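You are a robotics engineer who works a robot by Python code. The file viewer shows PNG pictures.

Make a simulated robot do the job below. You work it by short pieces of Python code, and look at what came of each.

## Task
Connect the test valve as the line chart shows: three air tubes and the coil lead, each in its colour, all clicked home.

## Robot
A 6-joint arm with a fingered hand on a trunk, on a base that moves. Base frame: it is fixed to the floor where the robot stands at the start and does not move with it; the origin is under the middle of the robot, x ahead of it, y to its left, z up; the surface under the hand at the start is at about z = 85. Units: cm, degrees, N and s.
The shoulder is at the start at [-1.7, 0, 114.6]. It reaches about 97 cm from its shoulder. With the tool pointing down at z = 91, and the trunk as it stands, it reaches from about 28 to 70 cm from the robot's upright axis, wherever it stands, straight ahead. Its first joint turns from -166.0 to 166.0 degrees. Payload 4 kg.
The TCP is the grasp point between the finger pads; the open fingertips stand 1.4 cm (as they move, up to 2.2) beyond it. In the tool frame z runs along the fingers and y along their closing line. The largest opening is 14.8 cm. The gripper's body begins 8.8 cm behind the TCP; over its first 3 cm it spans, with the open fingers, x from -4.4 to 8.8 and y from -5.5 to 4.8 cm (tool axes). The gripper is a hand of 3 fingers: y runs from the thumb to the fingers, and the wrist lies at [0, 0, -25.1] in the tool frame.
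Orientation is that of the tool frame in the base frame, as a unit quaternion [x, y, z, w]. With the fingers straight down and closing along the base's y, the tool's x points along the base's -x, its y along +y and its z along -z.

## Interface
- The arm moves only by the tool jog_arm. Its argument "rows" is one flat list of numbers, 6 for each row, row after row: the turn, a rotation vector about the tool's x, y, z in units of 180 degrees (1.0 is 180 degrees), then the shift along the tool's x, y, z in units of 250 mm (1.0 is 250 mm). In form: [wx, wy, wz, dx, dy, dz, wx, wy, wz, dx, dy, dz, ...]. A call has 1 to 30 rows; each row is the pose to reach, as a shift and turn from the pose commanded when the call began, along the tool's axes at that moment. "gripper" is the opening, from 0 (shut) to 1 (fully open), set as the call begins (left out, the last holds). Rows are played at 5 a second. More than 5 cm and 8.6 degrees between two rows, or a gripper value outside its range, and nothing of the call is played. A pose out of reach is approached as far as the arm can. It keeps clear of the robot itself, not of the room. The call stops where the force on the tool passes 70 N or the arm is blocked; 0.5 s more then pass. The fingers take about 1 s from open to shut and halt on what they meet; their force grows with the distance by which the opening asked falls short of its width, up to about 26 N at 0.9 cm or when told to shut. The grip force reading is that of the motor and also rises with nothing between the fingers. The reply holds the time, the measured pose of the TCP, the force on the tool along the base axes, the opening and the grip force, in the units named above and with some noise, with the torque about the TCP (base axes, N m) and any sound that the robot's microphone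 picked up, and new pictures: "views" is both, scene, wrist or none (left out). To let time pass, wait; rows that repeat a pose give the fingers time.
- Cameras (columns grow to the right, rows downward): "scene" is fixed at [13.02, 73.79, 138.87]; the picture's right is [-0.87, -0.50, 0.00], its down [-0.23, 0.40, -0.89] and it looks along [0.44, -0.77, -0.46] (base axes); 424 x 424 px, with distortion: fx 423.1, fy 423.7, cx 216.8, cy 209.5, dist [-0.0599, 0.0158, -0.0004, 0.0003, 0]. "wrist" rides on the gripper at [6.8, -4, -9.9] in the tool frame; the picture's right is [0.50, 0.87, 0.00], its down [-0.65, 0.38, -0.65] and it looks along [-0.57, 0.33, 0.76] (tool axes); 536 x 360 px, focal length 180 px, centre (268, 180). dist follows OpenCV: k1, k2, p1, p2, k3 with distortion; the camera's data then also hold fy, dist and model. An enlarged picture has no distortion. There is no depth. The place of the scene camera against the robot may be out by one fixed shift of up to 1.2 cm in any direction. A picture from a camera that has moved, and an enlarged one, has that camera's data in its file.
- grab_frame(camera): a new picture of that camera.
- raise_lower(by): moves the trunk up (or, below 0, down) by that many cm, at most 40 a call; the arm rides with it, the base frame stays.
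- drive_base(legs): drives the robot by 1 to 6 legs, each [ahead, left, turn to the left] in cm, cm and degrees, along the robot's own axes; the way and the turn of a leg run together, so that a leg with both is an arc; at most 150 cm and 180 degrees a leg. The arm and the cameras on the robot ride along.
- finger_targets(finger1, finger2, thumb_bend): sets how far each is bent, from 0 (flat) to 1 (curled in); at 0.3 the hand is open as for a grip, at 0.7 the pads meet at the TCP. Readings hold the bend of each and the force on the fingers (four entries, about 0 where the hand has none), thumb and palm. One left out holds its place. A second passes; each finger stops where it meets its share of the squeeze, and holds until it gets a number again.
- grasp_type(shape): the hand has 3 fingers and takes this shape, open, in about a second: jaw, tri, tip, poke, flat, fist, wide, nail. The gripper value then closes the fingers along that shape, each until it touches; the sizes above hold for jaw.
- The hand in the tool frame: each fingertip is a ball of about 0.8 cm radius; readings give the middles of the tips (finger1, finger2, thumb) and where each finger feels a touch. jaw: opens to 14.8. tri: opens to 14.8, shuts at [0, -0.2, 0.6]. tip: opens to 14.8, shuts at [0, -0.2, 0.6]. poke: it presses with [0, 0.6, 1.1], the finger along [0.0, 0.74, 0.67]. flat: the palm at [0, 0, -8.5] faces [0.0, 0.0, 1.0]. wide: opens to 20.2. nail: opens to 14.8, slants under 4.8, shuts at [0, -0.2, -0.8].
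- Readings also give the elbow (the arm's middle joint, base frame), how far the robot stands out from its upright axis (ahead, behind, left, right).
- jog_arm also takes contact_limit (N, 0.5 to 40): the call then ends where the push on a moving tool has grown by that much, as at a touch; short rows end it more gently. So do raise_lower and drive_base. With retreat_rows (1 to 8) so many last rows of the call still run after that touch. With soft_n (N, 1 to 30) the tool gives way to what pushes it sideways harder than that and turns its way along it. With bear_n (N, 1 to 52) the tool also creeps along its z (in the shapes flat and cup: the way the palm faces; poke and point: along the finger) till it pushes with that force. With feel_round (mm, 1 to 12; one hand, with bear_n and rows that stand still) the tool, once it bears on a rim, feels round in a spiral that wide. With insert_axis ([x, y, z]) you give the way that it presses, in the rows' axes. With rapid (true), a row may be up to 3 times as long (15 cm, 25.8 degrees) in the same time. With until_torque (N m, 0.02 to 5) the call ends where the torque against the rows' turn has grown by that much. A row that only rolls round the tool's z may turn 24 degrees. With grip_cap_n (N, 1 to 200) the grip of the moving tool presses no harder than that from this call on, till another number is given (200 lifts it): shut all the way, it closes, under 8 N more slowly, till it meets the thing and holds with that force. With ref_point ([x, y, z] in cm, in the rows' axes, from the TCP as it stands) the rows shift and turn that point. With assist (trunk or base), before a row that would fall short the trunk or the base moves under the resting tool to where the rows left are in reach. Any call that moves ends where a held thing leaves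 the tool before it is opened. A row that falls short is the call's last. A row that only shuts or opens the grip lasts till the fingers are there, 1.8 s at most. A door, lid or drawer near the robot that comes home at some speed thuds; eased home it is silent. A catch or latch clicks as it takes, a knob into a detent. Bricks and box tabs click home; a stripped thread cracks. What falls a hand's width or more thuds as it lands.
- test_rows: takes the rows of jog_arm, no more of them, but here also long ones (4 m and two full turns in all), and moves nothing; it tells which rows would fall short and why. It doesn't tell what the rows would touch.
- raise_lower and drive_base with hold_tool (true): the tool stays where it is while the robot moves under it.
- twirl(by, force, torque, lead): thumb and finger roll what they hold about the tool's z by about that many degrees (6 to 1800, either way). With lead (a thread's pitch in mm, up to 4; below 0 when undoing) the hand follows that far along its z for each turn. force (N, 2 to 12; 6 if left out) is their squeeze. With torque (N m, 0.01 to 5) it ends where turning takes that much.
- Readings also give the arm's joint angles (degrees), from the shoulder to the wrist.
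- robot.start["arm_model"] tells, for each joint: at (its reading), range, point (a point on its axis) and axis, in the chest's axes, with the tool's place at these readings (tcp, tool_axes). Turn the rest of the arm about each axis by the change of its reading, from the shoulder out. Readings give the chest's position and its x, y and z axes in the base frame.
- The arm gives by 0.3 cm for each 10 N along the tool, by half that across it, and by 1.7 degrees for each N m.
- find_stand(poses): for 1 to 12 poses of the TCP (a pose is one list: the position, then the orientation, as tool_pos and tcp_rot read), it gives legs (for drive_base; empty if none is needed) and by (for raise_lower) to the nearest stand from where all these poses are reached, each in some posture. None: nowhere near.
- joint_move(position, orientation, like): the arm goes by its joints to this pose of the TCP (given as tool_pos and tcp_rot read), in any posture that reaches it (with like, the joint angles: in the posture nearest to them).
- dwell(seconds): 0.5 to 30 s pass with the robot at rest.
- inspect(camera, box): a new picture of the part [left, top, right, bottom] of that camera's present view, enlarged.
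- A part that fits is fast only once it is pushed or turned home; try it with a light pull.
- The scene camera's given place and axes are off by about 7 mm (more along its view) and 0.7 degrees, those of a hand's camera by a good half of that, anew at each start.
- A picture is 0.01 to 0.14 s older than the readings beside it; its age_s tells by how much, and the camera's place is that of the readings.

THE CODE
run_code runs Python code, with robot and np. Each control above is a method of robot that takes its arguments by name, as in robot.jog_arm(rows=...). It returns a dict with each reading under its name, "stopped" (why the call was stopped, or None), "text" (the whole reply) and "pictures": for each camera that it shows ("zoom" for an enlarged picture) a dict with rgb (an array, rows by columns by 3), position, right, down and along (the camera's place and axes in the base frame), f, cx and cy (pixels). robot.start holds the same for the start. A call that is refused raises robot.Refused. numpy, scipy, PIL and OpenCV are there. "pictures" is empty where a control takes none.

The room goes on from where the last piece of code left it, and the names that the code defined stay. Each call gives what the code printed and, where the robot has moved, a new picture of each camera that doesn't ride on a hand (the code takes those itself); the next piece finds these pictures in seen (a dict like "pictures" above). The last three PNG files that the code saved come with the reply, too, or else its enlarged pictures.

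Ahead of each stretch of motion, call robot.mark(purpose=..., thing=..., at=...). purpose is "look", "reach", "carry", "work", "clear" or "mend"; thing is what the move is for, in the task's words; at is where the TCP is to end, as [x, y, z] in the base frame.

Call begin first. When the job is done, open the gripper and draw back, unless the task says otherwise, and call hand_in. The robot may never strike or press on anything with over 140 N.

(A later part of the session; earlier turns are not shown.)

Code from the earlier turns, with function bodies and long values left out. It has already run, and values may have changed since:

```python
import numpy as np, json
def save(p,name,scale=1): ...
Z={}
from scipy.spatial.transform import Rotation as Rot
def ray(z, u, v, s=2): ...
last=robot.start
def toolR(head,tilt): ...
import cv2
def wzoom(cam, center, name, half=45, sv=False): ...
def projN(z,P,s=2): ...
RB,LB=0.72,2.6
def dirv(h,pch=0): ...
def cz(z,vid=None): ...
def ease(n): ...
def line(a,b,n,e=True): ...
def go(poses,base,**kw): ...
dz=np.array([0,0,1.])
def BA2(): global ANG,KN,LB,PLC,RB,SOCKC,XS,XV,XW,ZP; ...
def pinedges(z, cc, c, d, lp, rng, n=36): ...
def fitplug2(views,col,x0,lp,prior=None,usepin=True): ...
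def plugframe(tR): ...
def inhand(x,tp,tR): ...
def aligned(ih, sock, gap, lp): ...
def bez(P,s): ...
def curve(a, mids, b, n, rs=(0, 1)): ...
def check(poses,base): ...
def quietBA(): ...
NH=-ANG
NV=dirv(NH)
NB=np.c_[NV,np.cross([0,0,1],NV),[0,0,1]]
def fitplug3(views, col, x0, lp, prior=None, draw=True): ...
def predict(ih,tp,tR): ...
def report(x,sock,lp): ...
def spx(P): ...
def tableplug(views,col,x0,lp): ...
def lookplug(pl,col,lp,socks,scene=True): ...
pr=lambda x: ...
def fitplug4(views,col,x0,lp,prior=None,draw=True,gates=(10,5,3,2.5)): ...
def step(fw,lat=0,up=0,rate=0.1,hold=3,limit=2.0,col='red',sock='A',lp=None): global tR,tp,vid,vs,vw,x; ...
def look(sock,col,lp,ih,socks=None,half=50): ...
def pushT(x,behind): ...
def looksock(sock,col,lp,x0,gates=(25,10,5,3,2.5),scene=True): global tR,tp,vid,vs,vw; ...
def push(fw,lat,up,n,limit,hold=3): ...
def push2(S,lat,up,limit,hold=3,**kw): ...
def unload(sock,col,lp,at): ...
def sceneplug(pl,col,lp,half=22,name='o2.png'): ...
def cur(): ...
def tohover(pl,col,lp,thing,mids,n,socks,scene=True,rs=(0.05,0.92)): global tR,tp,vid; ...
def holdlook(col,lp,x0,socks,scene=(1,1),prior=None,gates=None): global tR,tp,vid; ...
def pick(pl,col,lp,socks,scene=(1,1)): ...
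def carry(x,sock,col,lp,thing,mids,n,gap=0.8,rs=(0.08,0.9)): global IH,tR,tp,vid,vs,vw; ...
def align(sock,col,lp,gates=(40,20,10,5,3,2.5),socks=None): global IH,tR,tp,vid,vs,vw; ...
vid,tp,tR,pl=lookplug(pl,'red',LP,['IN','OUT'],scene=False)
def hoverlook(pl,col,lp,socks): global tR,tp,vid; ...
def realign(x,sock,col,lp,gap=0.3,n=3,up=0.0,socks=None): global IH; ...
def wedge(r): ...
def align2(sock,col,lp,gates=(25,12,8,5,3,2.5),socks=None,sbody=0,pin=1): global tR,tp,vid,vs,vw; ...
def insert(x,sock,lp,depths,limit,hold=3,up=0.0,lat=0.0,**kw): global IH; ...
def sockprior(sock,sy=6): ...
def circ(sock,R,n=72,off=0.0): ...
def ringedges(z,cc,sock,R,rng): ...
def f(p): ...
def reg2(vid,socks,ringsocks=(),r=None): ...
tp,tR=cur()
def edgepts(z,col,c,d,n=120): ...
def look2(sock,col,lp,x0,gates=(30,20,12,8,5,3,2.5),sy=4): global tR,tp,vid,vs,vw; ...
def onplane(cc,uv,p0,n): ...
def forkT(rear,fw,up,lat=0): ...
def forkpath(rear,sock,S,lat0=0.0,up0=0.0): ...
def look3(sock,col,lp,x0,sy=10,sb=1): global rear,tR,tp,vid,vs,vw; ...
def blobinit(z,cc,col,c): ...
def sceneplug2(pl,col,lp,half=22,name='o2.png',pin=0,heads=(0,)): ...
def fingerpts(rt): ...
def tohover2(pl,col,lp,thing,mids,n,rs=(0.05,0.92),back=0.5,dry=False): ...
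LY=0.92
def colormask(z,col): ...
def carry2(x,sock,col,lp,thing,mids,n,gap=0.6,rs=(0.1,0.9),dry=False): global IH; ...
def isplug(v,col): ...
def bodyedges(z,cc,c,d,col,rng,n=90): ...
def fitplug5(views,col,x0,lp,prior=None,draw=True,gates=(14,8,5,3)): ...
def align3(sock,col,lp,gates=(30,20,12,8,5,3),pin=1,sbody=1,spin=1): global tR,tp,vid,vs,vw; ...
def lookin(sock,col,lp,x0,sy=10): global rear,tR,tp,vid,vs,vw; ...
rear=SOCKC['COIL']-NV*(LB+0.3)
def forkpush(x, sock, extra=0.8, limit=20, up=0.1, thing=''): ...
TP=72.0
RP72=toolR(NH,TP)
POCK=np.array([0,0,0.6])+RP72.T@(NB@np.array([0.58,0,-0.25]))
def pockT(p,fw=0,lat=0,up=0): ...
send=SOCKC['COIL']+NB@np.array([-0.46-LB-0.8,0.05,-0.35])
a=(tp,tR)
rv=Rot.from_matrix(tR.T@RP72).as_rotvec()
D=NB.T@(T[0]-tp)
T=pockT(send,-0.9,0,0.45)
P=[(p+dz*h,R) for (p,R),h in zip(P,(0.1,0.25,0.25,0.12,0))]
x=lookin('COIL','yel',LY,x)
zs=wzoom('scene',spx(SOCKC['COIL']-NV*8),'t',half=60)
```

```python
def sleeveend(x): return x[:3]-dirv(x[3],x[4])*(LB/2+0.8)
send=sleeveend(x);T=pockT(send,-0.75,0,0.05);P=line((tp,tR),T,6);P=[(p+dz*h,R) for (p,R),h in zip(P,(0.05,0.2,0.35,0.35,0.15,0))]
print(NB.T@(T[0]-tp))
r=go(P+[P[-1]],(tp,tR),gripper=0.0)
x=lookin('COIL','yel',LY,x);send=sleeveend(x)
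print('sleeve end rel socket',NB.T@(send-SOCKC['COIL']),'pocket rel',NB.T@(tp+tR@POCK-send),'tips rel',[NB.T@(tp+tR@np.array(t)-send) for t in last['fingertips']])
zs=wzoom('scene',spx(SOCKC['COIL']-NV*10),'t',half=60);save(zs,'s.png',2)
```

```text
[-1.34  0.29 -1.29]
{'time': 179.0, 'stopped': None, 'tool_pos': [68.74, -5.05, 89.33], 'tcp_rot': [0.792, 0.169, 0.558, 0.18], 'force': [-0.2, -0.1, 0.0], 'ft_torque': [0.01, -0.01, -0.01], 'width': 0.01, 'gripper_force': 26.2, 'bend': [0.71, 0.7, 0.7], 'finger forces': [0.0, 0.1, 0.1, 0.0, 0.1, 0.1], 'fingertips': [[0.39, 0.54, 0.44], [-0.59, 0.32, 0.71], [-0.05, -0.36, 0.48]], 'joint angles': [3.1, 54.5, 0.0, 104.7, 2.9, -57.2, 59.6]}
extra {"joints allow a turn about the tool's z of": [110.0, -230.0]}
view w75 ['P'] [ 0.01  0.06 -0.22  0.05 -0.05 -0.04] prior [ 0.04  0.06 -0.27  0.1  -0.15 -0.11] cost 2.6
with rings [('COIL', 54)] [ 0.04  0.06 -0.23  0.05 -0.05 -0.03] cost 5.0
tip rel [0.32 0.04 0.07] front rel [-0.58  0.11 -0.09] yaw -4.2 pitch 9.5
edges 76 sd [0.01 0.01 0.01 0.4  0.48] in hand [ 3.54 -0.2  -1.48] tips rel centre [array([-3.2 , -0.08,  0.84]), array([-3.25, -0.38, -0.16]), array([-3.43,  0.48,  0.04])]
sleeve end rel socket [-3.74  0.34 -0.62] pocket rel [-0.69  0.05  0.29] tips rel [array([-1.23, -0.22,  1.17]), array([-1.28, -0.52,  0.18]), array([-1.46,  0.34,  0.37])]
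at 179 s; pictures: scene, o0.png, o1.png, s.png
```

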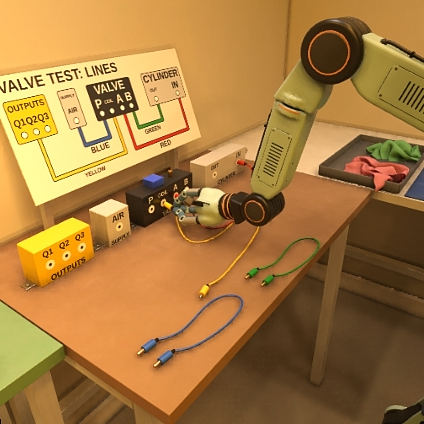

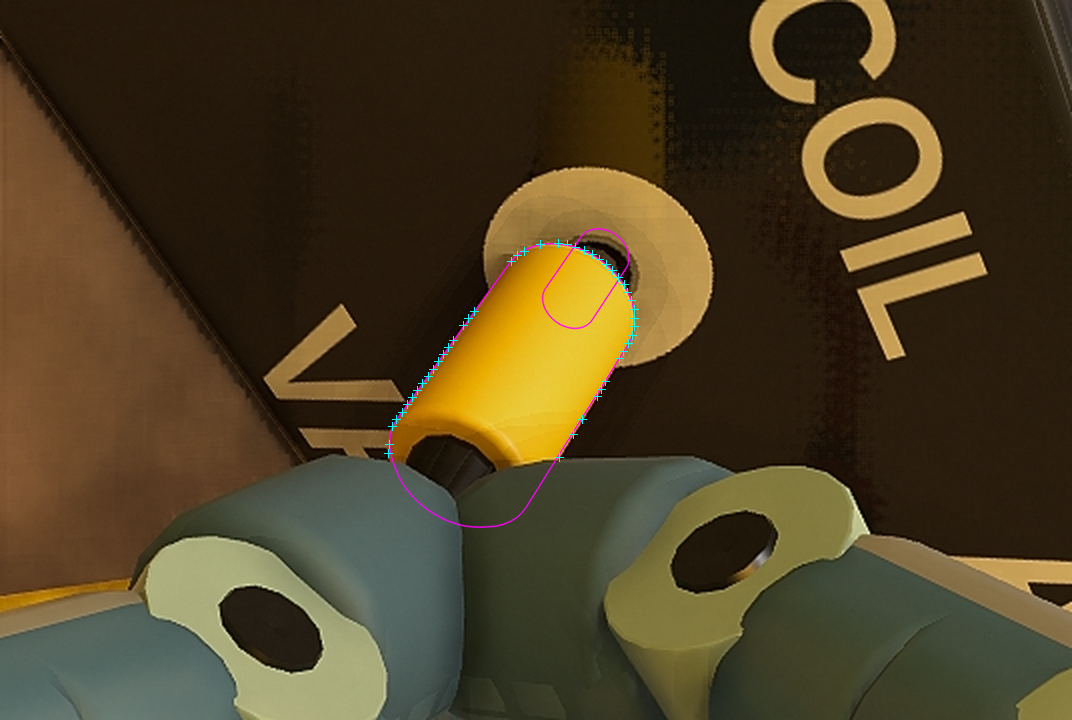

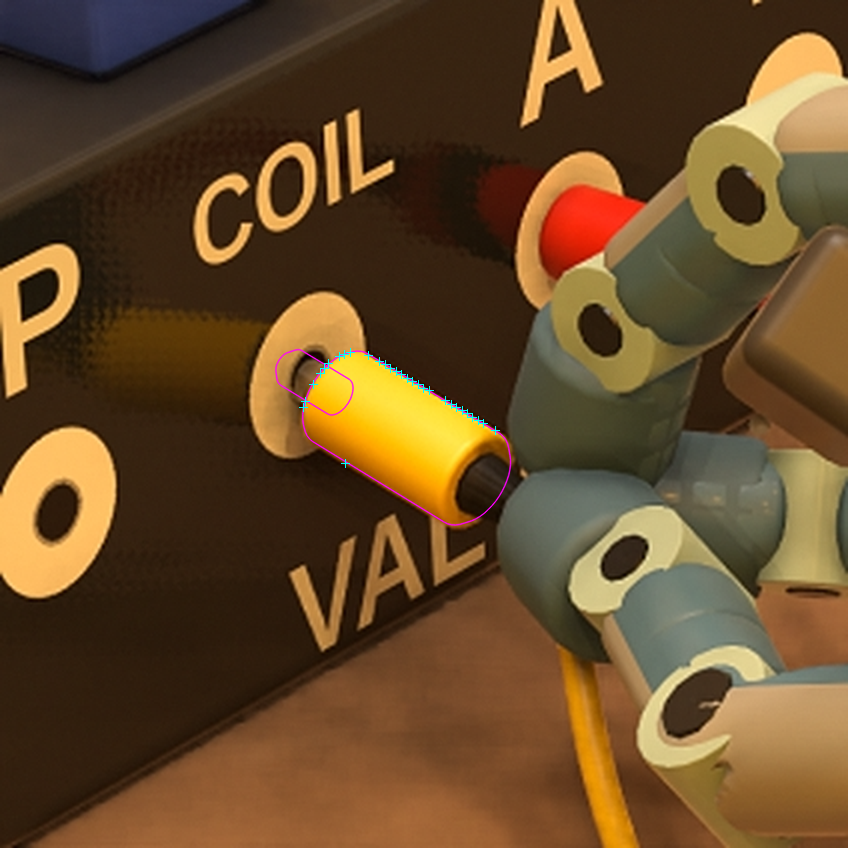

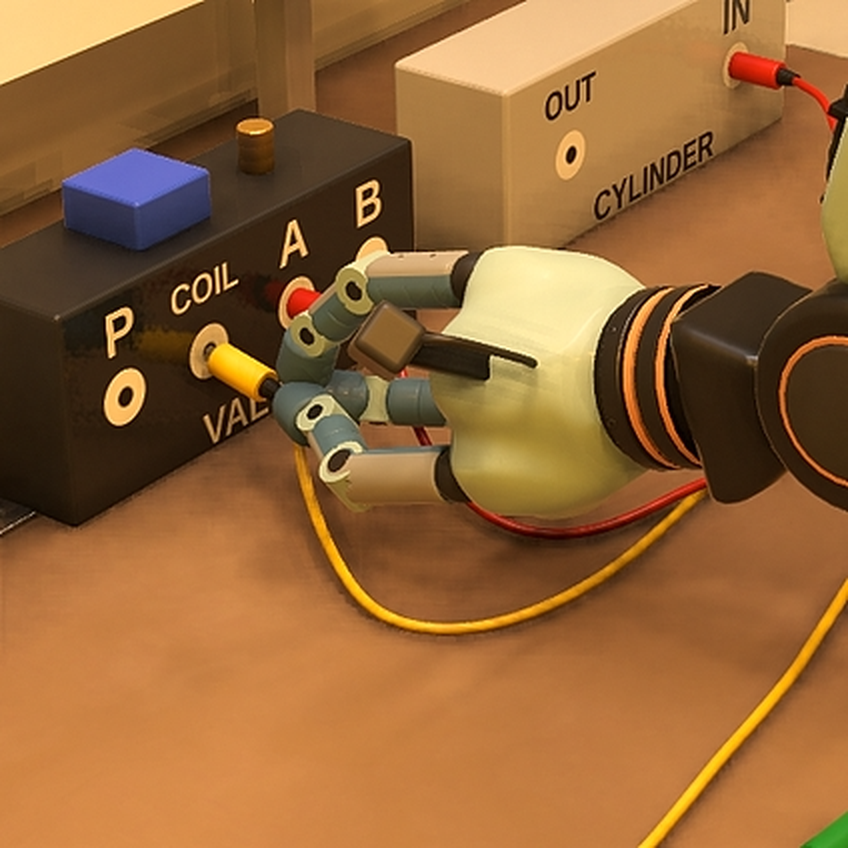

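```python
S=[(0.15,0.03,-0.28),(0.35,0.05,-0.5),(0.55,0.05,-0.55),(0.68,0.03,-0.52),(0.76,-0.05,-0.37),(0.82,-0.14,-0.2),(0.88,-0.22,-0.04),(0.96,-0.28,0.06),(1.05,-0.29,0.08)]
P=[(tp+NB@np.array(s),tR) for s in S]
robot.mark(purpose='work',thing='yellow coil lead into COIL',at=[float(v) for v in tp+NB@np.array([2.2,-0.29,0.08])])
r=go(P+[P[-1]]*2,(tp,tR),contact_limit=12);print('force',NB.T@np.array(r.get('mean force',r['force'])),r.get('heard'))
def pocketrep(sock):
    global send
    send=sleeveend(x);print('sleeve end rel socket',NB.T@(send-SOCKC[sock]),'tips rel',[NB.T@(tp+tR@np.array(t)-send) for t in last['fingertips']])
x=lookin('COIL','yel',LY,np.r_[SOCKC['COIL']-NV*(LB/2+0.5),NH,1]);pocketrep('COIL')
```

```text
{'time': 181.5, 'stopped': None, 'tool_pos': [69.38, -5.42, 89.27], 'tcp_rot': [0.794, 0.171, 0.556, 0.178], 'force': [-10.8, 3.8, -2.2], 'ft_torque': [0.03, 0.06, 0.05], 'width': 0.01, 'gripper_force': 25.3, 'bend': [0.71, 0.7, 0.7], 'finger forces': [0.0, 0.0, 0.0, 0.0, 0.1, 0.1], 'fingertips': [[0.39, 0.54, 0.44], [-0.59, 0.32, 0.71], [-0.05, -0.36, 0.48]], 'joint angles': [3.6, 54.8, 0.0, 103.3, 2.3, -55.6, 59.8]}
extra {'mean force': [-10.45, 3.81, -0.65], "joints allow a turn about the tool's z of": [110.0, -230.0]}
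force [-10.78   2.73  -0.65] None
view w76 ['P'] [ 0.1  -0.   -0.1  -0.   -0.07 -0.02] prior [ 0.15 -0.05 -0.15 -0.01 -0.18 -0.06] cost 1.7
with rings [('COIL', 55)] [ 0.06  0.01 -0.08 -0.02 -0.07 -0.01] cost 4.7
tip rel [0.31 0.04 0.09] front rel [-0.58  0.08 -0.12] yaw -2.8 pitch 13.4
edges 69 sd [0.01 0.01 0.01 0.51 0.68] in hand [ 2.97 -0.01 -1.38] tips rel centre [array([-2.62, -0.27,  0.92]), array([-2.67, -0.57, -0.07]), array([-2.86,  0.29,  0.12])]
sleeve end rel socket [-3.7   0.23 -0.86] tips rel [array([-0.68, -0.37,  1.38]), array([-0.73, -0.67,  0.39]), array([-0.91,  0.19,  0.58])]
at 182 s; pictures: scene, o0.png, o1.png
```

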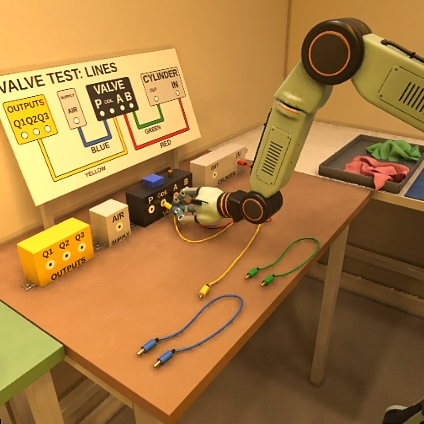

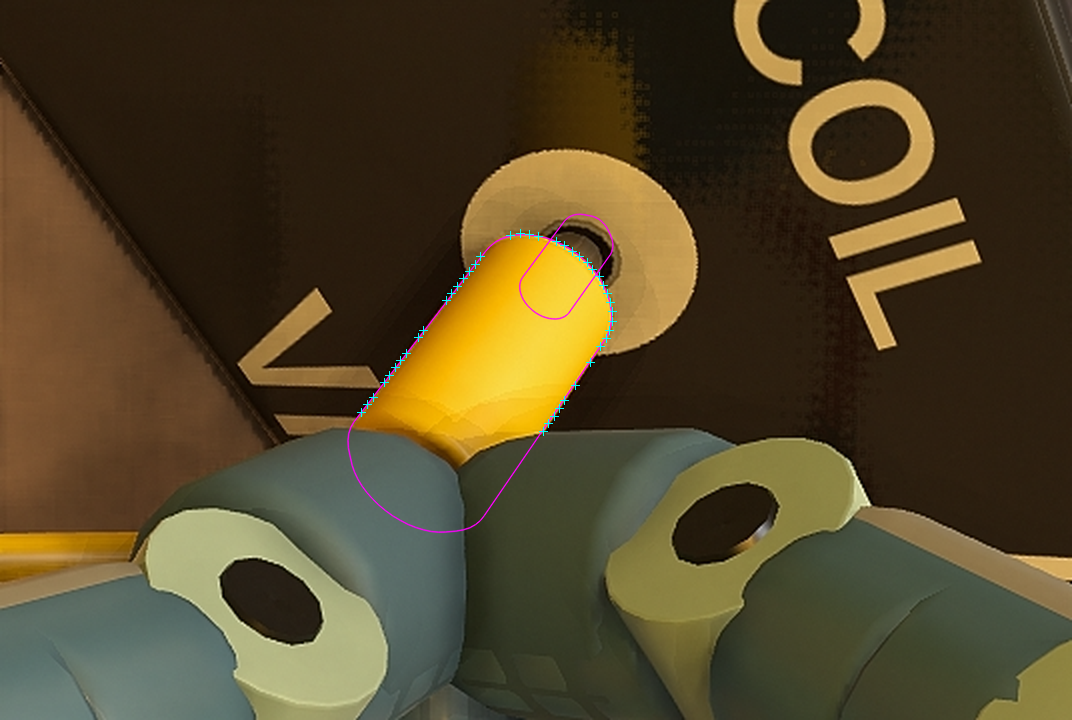

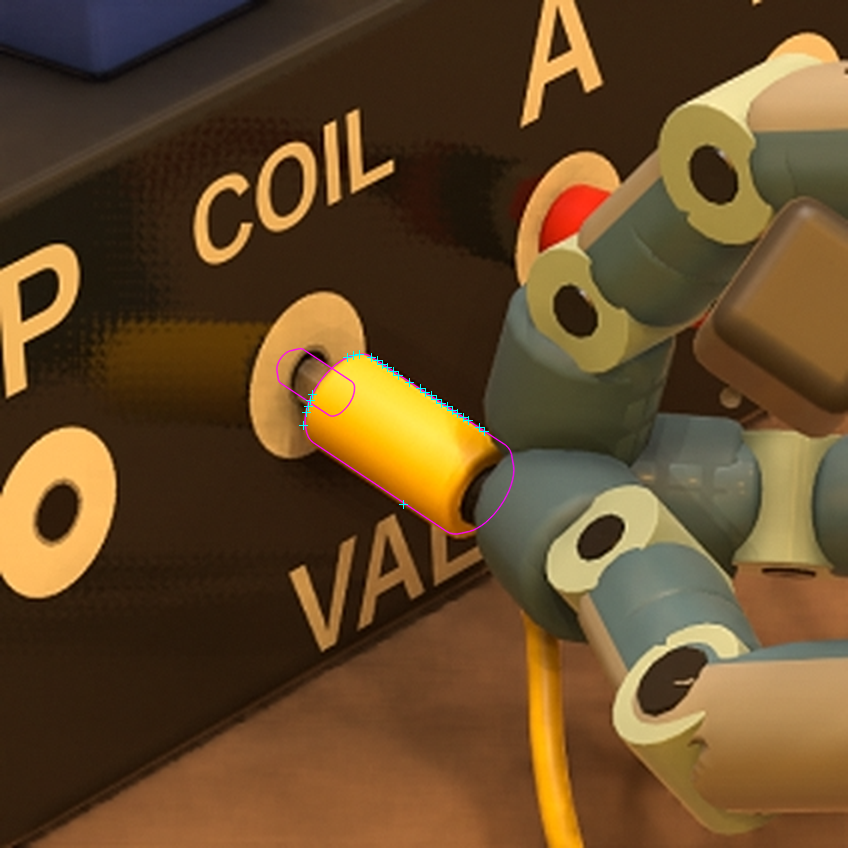

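```python
robot.mark(purpose='mend',thing='yellow coil lead in COIL, cocked',at=[float(v) for v in tp+NB@np.array([-1.0,0.1,0.3])])
S=[(-0.15,0.02,0.08),(-0.3,0.05,0.18),(-0.45,0.08,0.26),(-0.65,0.1,0.3),(-0.9,0.1,0.3)]
r=go([(tp+NB@np.array(s),tR) for s in S],(tp,tR));print('force',NB.T@np.array(r.get('mean force',r['force'])))
x=lookin('COIL','yel',LY,np.r_[SOCKC['COIL']-NV*(LB/2+0.58)-dz*0.3,NH-3,10]);pocketrep('COIL')
zs=wzoom('scene',spx(SOCKC['COIL']-NV*5),'t',half=36);save(zs,'s.png',2)
```

```text
{'time': 182.8, 'stopped': None, 'tool_pos': [68.94, -5.19, 89.7], 'tcp_rot': [0.792, 0.17, 0.557, 0.18], 'force': [0.5, 0.7, 0.4], 'ft_torque': [-0.02, 0.01, -0.03], 'width': 0.01, 'gripper_force': 25.8, 'bend': [0.71, 0.7, 0.7], 'finger forces': [0.0, 0.0, 0.0, 0.0, 0.0, 0.0], 'fingertips': [[0.39, 0.54, 0.44], [-0.59, 0.32, 0.71], [-0.05, -0.36, 0.48]], 'joint angles': [3.4, 54.1, 0.0, 104.7, 2.6, -56.7, 59.7]}
extra {"joints allow a turn about the tool's z of": [110.0, -230.0]}
force [0.43 0.75 0.4 ]
view w77 ['P'] [ 0.03  0.05 -0.04 -0.04  0.02  0.  ] prior [ 0.06  0.13 -0.06 -0.09  0.03  0.03] cost 0.8
with rings [('COIL', 54)] [ 0.    0.06 -0.03 -0.05  0.02  0.01] cost 3.3
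tip rel [0.3  0.03 0.06] front rel [-0.6   0.08 -0.09] yaw -3.0 pitch 9.0
edges 75 sd [0.01 0.01 0.01 0.45 0.58] in hand [ 3.26 -0.05 -1.76] tips rel centre [array([-3.02, -0.22,  1.19]), array([-3.06, -0.52,  0.2 ]), array([-3.24,  0.34,  0.39])]
sleeve end rel socket [-3.77  0.24 -0.59] tips rel [array([-1.04, -0.33,  1.51]), array([-1.09, -0.63,  0.51]), array([-1.27,  0.23,  0.7 ])]
at 183 s; pictures: scene, o0.png, o1.png, s.png
```

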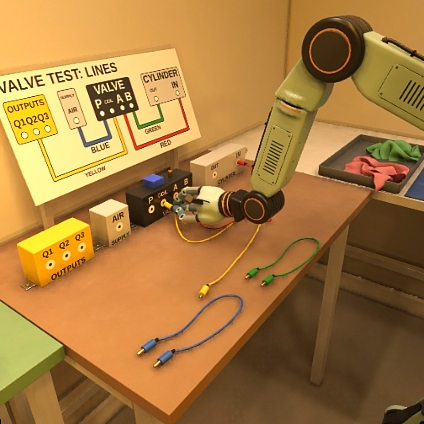

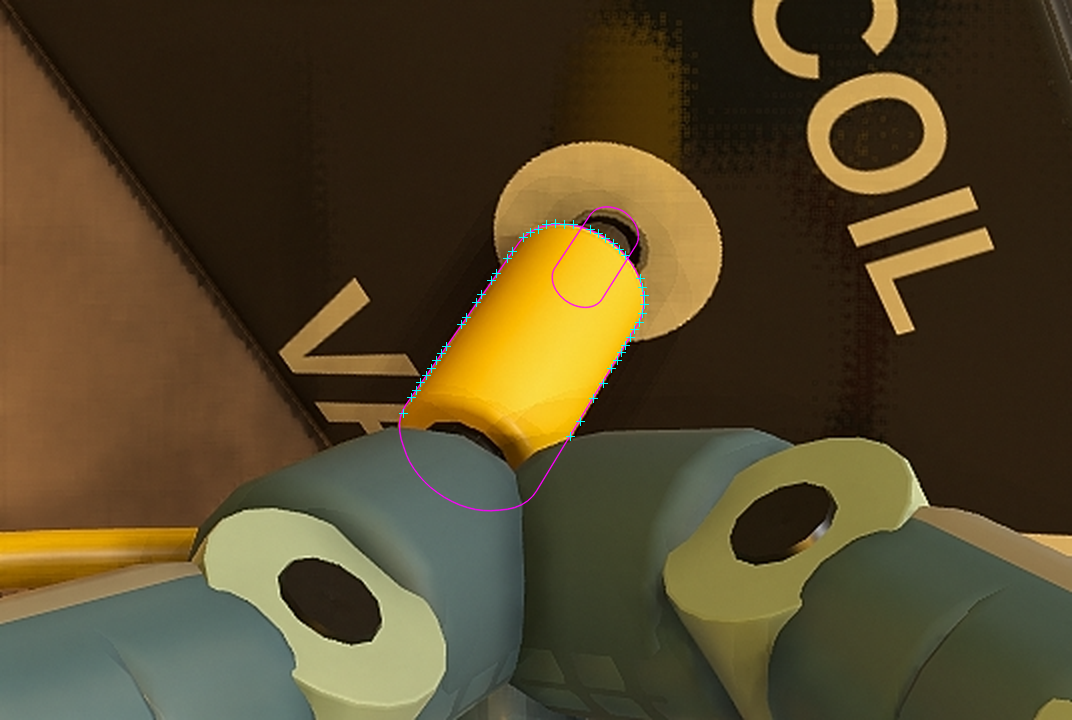

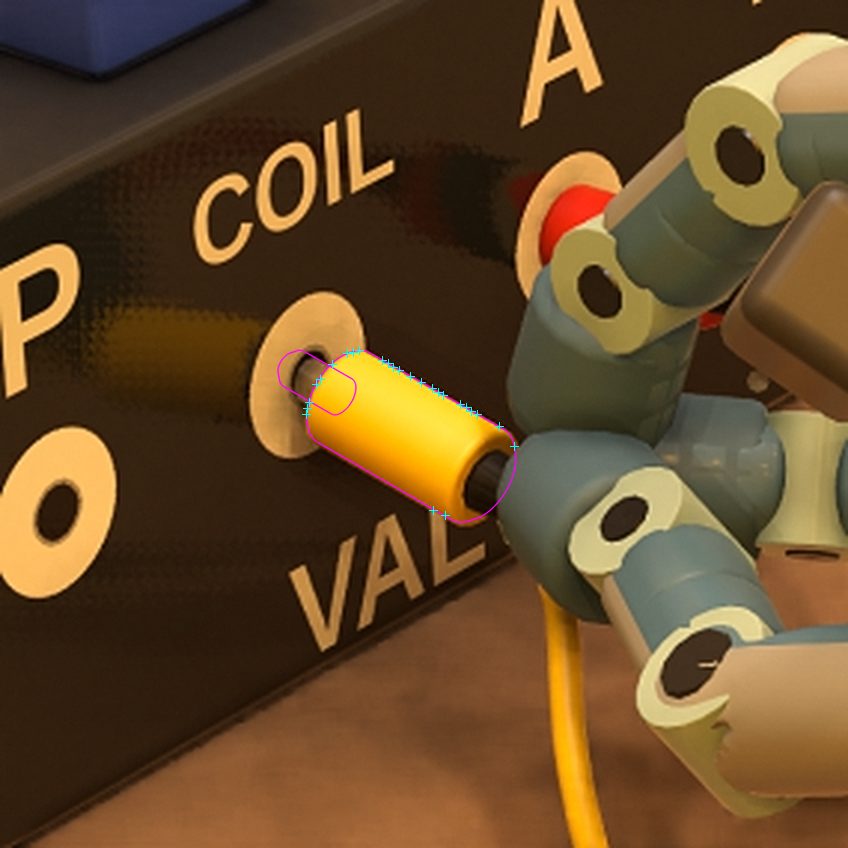

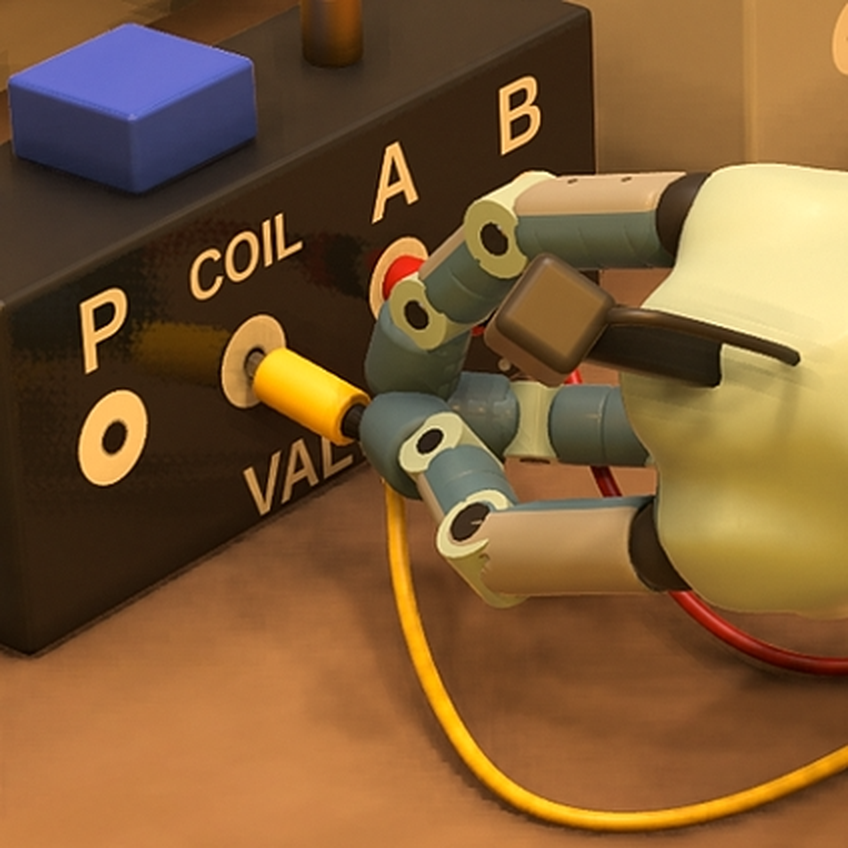

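```python
from scipy.ndimage import binary_erosion
w=Z[vid];cw=cz(w,vid);save(w,'w.png',2);cs=cz(zs)
def pts_on(z,col,box):
    m=colormask(z,col);ys,xs=np.nonzero(m[box[1]:box[3],box[0]:box[2]]);return np.c_[xs+box[0],ys+box[1]]
m=colormask(w,'yel');dt=cv2.distanceTransform(m,cv2.DIST_L2,3)
for uv in [(397,520),(400,580),(412,645),(440,712),(480,770),(545,812),(640,822),(750,800)]:
    o,d=ray(cs,*uv);ts=np.linspace(80,115,1400);Pp=o+np.outer(ts,d);U=projN(cw,Pp);ok=(U[:,0]>0)&(U[:,0]<1071)&(U[:,1]>0)&(U[:,1]<719)&(Pp[:,2]>85.1)&(Pp[:,2]<89)
    v=np.where(ok,dt[np.clip(U[:,1],0,719).astype(int),np.clip(U[:,0],0,1071).astype(int)],0);j=np.argmax(v)
    print(uv,v[j],NB.T@(Pp[j]-SOCKC['COIL']) if v[j]>1 else None,'on table',NB.T@(o+d*(85.3-o[2])/d[2]-SOCKC['COIL']))
```

```text
(397, 520) 2.865 [-6.07  2.38 -1.08] on table [-2.49 -1.67 -3.96]
(400, 580) 3.2793 [-6.78  3.18 -1.95] on table [-4.35  0.43 -3.96]
(412, 645) 6.8465 [-7.64  3.88 -2.92] on table [-6.42  2.5  -3.96]
(440, 712) 7.9279 [-9.25  4.94 -3.5 ] on table [-8.73  4.34 -3.96]
(480, 770) 9.5851 [-11.04   5.84  -3.84] on table [-10.91   5.68  -3.96]
(545, 812) 13.2787 [-12.98   6.14  -4.01] on table [-13.03   6.2   -3.96]
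(640, 822) 18.145 [-14.75   5.3   -4.04] on table [-14.83   5.4   -3.96]
(750, 800) 16.9723 [-16.06   3.33  -4.04] on table [-16.14   3.44  -3.96]
at 183 s; pictures: w.png
```

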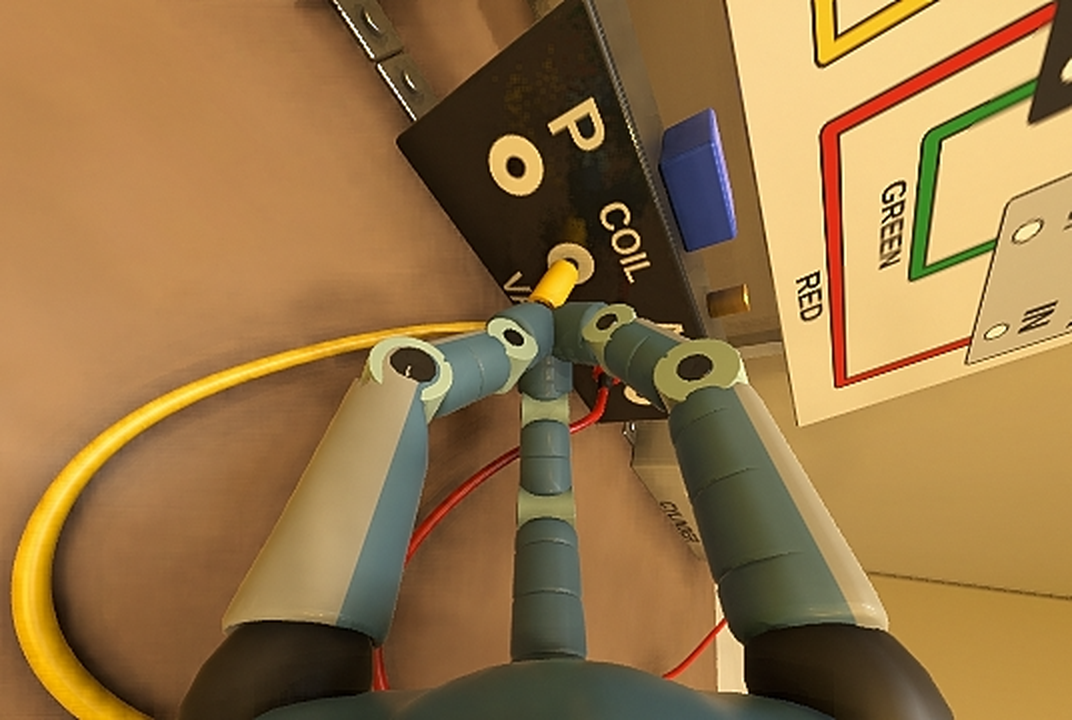

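```python
TG=80.0;RG=toolR(NH,TG);CAGE=np.array([0,0,0.6])
def cageT(p,fw=0,lat=0,up=0,R=None):
    R=RG if R is None else R
    return p+NB@np.array([fw,lat,up])-R@CAGE,R
g=x[:3]-dirv(x[3],x[4])*0.55;c0=NB.T@(tp+tR@CAGE-g);print(NB.T@(g-SOCKC['COIL']),c0)
rv=Rot.from_matrix(tR.T@RG).as_rotvec()
W_=[((c0[0]-0.03,c0[1]+0.05,c0[2]+0.15),0.1),((c0[0],c0[1]+0.12,c0[2]+0.25),0.3),((c0[0]+0.35,0,c0[2]+0.2),0.5),((-1.5,0,0.75),0.7),((-0.8,0,0.6),0.88),((-0.3,0,0.35),1),((-0.05,0,0.15),1),((0,0,0.05),1)]
P=[cageT(g,*w_,R=tR@Rot.from_rotvec(rv*s).as_matrix()) for w_,s in W_];check(P,(tp,tR))
robot.mark(purpose='reach',thing='yellow coil lead in COIL',at=[float(v) for v in P[-1][0]])
r=go(P,(tp,tR),gripper=0.165)
x=lookin('COIL','yel',LY,x)
g=x[:3]-dirv(x[3],x[4])*0.55;print('cage rel',NB.T@(tp+tR@CAGE-g))
zs=wzoom('scene',spx(SOCKC['COIL']-NV*10),'t',half=64);save(zs,'s.png',2)
```

```text
[-2.34  0.17 -0.36] [-2.52  0.02  0.65]
joints min [  3.  54.   0.  98.   3. -65.  60.   0.] max [  3.  61.   0. 105.   3. -58.  60.   0.] step [0. 1. 0. 2. 0. 2. 0. 0.]
every row is in reach
fingertips at the last pose, as now bent (base frame): [[71.9, -5.9, 89.5], [71.9, -6.2, 88.5], [71.9, -5.3, 88.7]]
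{'time': 184.6, 'stopped': None, 'tool_pos': [71.41, -5.63, 89.06], 'tcp_rot': [0.748, 0.162, 0.611, 0.202], 'force': [-0.1, 0.7, -1.1], 'ft_torque': [-0.03, 0.0, -0.01], 'width': 2.46, 'gripper_force': 0.1, 'bend': [0.64, 0.63, 0.63], 'finger forces': [0.0, 0.0, 0.1, 0.0, 0.0, 0.0], 'fingertips': [[1.65, 0.94, 0.58], [-1.81, 1.15, 0.58], [0.05, -2.0, 0.67]], 'joint angles': [3.4, 60.9, 0.0, 97.8, 2.9, -65.0, 59.2]}
extra {"joints allow a turn about the tool's z of": [110.0, -230.0]}
view w78 ['P', 'B'] [ 0.02  0.05 -0.13  0.01  0.03 -0.01] prior [ 0.08  0.   -0.15 -0.14  0.07  0.04] cost 2.1
with rings [('COIL', 31)] [ 0.02  0.06 -0.12  0.    0.05 -0.02] cost 5.0
tip rel [0.19 0.12 0.1 ] front rel [-0.72  0.17 -0.07] yaw -3.4 pitch 10.6
edges 94 sd [0.01 0.01 0.01 0.3  0.32] in hand [ 0.89  0.11 -0.54] tips rel centre [array([-0.14, -0.09,  1.88]), array([-0.64, -2.02, -0.95]), array([-0.53,  1.64, -0.96])]
cage rel [ 0.09 -0.14  0.11]
at 185 s; pictures: scene, o0.png, o1.png, s.png
```

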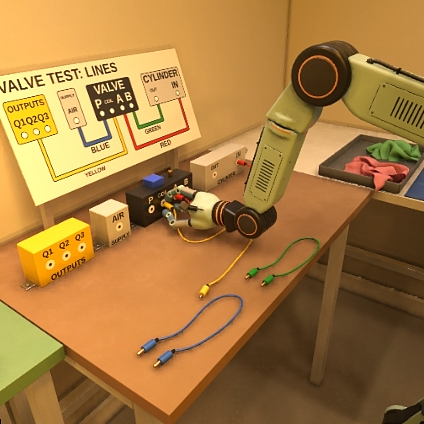

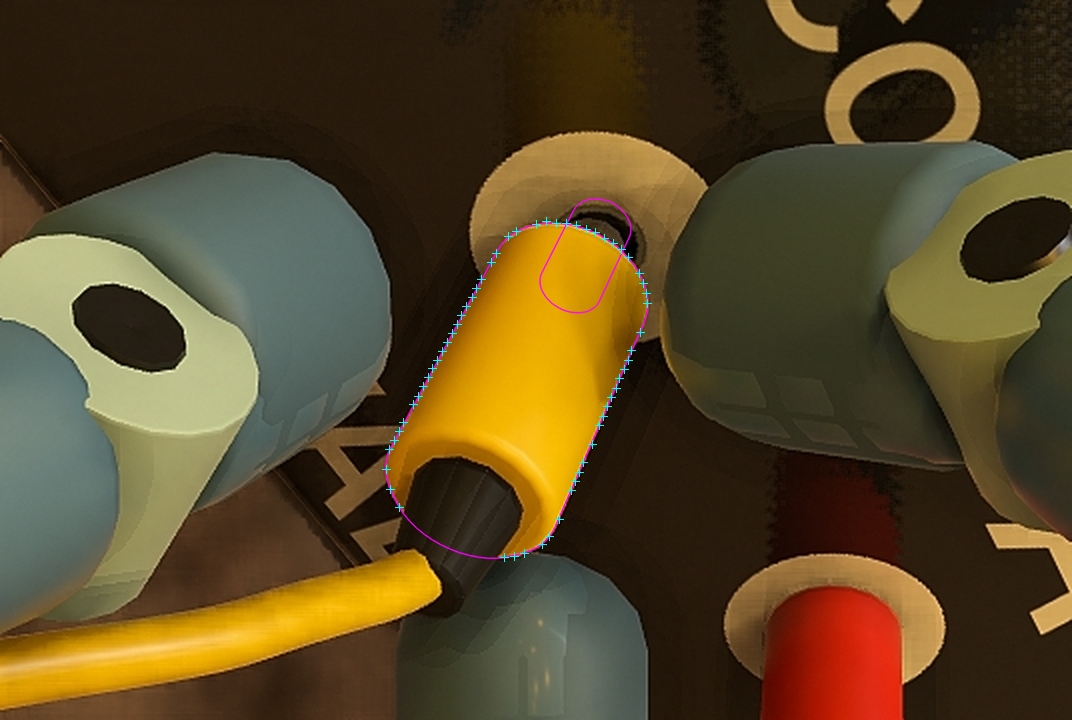

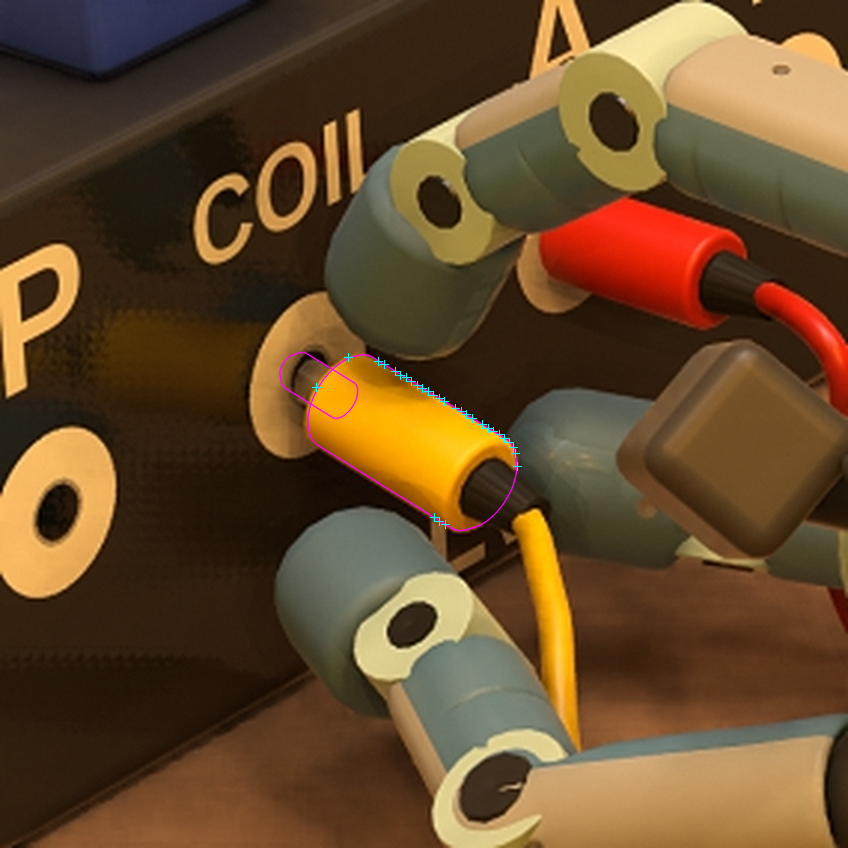

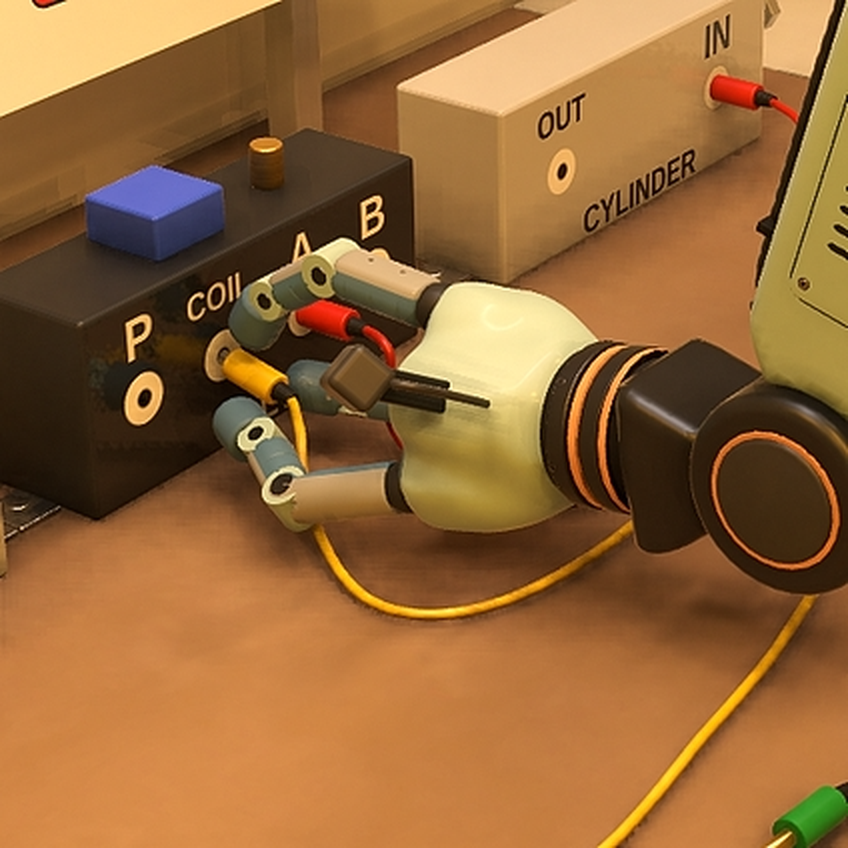

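```python
r=go([(tp+NB@np.array([0.0,0.06,0.0]),tR)]*2,(tp,tR),gripper=0.0,grip_cap_n=8);print('force',NB.T@np.array(r.get('mean force',r['force'])))
x=lookin('COIL','yel',LY,np.r_[x[:3]+NB@np.array([0.08,-0.08,0.1]),NH-1,6])
```

```text
{'time': 186.0, 'stopped': None, 'tool_pos': [71.36, -5.35, 89.03], 'tcp_rot': [0.748, 0.162, 0.612, 0.201], 'force': [-1.3, 0.3, 2.0], 'ft_torque': [-0.02, -0.03, 0.0], 'width': 0.79, 'gripper_force': 5.7, 'bend': [0.68, 0.67, 0.68], 'finger forces': [6.1, 5.5, 0.0, 0.1, 5.8, 0.1], 'fingertips': [[0.97, 0.59, 0.7], [-1.24, 0.71, 0.56], [-0.05, -1.22, 0.61]], 'joint angles': [3.3, 61.0, 0.0, 97.7, 2.9, -65.1, 59.2]}
extra {'touch': [[0.48, 0.44, 0.85], [-0.66, 0.48, 0.5], [-0.1, -0.65, 0.57]], "joints allow a turn about the tool's z of": [110.0, -230.0]}
force [-1.32  0.17  2.  ]
view w79 ['P', 'B'] [ 0.02  0.01 -0.07  0.08 -0.01 -0.06] prior [ 0.01  0.15 -0.14  0.02 -0.   -0.04] cost 2.3
with rings [('COIL', 32)] [ 0.03  0.02 -0.07  0.07 -0.   -0.07] cost 4.7
tip rel [0.29 0.1  0.06] front rel [-0.62  0.1  -0.08] yaw 0.3 pitch 8.8
edges 48 sd [0.02 0.02 0.01 0.42 0.4 ] in hand [ 0.96 -0.13 -0.56] tips rel centre [array([-0.23,  0.11,  1.09]), array([-0.68, -1.11, -0.71]), array([-0.62,  1.16, -0.66])]
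at 186 s; pictures: scene, o0.png, o1.png
```

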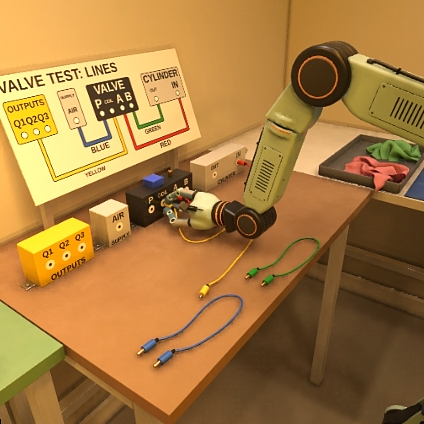

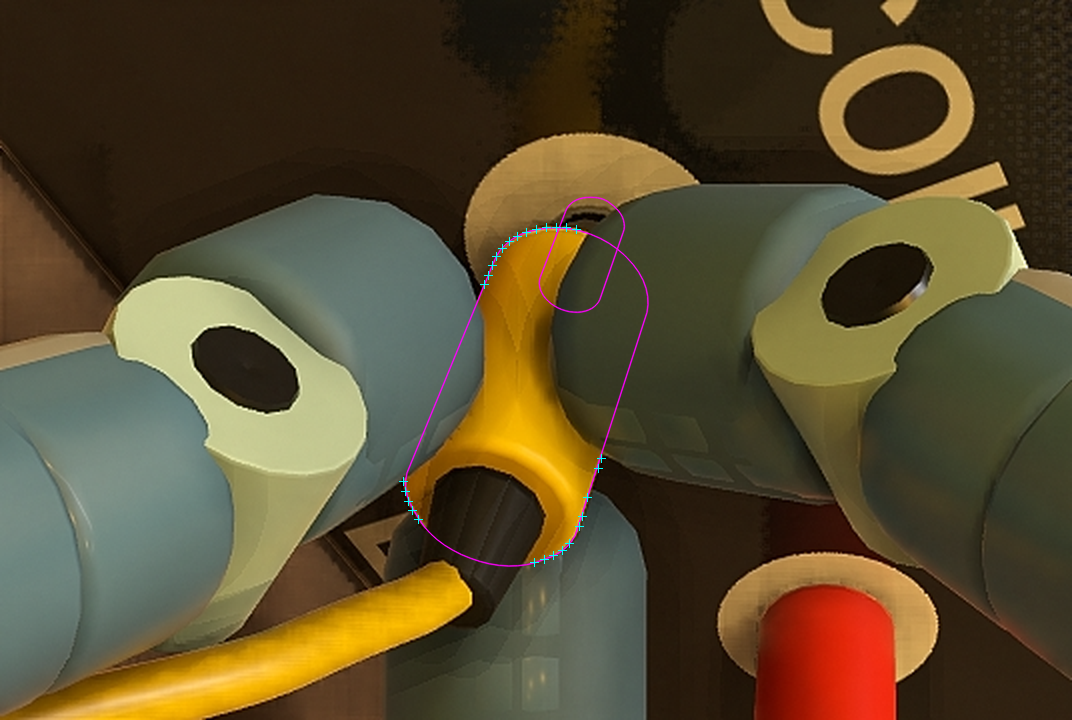

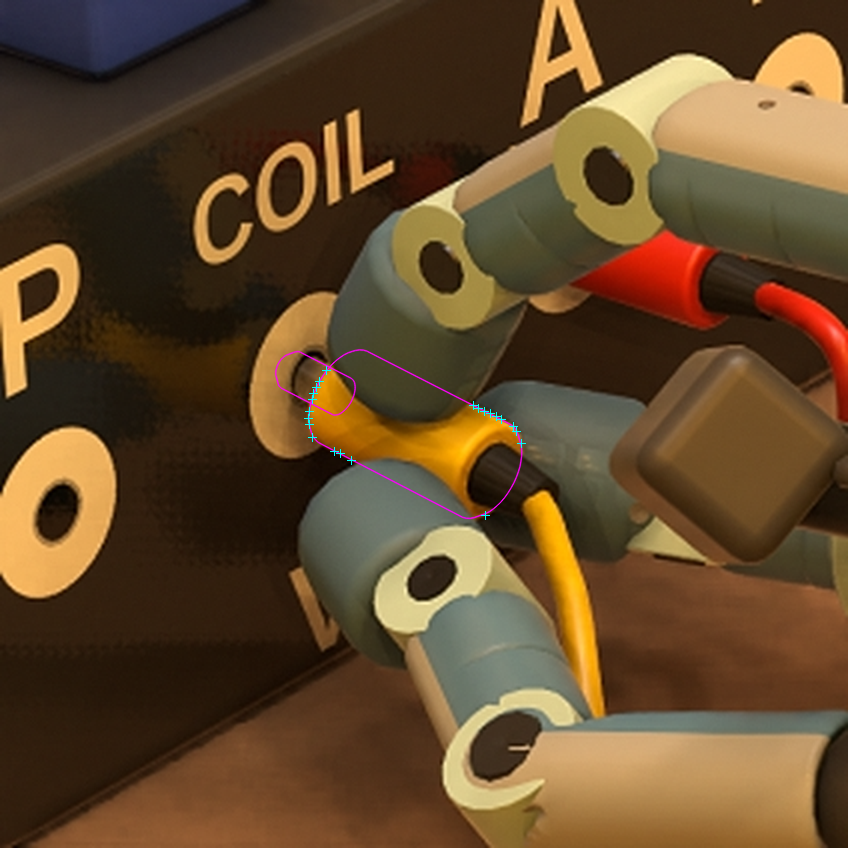

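```python
robot.mark(purpose='work',thing='yellow coil lead into COIL',at=[float(v) for v in tp+NB@np.array([0.8,-0.05,0.38])])
S=[(0.02,-0.01,0.12),(0.05,-0.03,0.25),(0.09,-0.05,0.36),(0.15,-0.05,0.38)]
P=[(tp+NB@np.array(s),tR) for s in S]
r=go(P+[P[-1]]*2,(tp,tR),grip_cap_n=14);print('force',NB.T@np.array(r.get('mean force',r['force'])))
x=lookin('COIL','yel',LY,np.r_[SOCKC['COIL']-NV*(LB/2+0.55),NH,1])
```

```text
{'time': 187.4, 'stopped': None, 'tool_pos': [71.43, -5.6, 89.27], 'tcp_rot': [0.749, 0.162, 0.611, 0.2], 'force': [-3.3, 0.6, -1.8], 'ft_torque': [0.01, 0.06, -0.03], 'width': 0.82, 'gripper_force': 13.8, 'bend': [0.69, 0.67, 0.68], 'finger forces': [10.4, 13.3, 0.0, 0.0, 14.2, 0.1], 'fingertips': [[0.95, 0.49, 0.6], [-1.11, 0.69, 0.57], [0.02, -1.01, 0.56]], 'joint angles': [3.4, 60.5, 0.0, 97.9, 2.8, -64.6, 59.3]}
extra {'mean force': [-2.77, 0.44, -1.5], 'touch': [[0.53, 0.41, 0.72], [-0.7, 0.4, 0.51], [-0.12, -0.61, 0.53]], "joints allow a turn about the tool's z of": [110.0, -230.0]}
force [-2.8   0.16 -1.5 ]
view w80 ['P', 'B'] [ 0.07  0.01 -0.1   0.02 -0.03  0.01] prior [ 0.11 -0.   -0.18 -0.   -0.07  0.05] cost 1.1
with rings [('COIL', 28)] [ 0.08  0.02 -0.1   0.01 -0.02 -0.01] cost 3.9
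tip rel [0.28 0.1  0.06] front rel [-0.64  0.06  0.  ] yaw 2.5 pitch 3.2
edges 41 sd [0.02 0.02 0.01 0.4  0.39] in hand [ 0.88 -0.12 -0.58] tips rel centre [array([-0.26,  0.18,  1.1 ]), array([-0.59, -1.03, -0.54]), array([-0.57,  1.01, -0.43])]
at 187 s; pictures: scene, o0.png, o1.png
```

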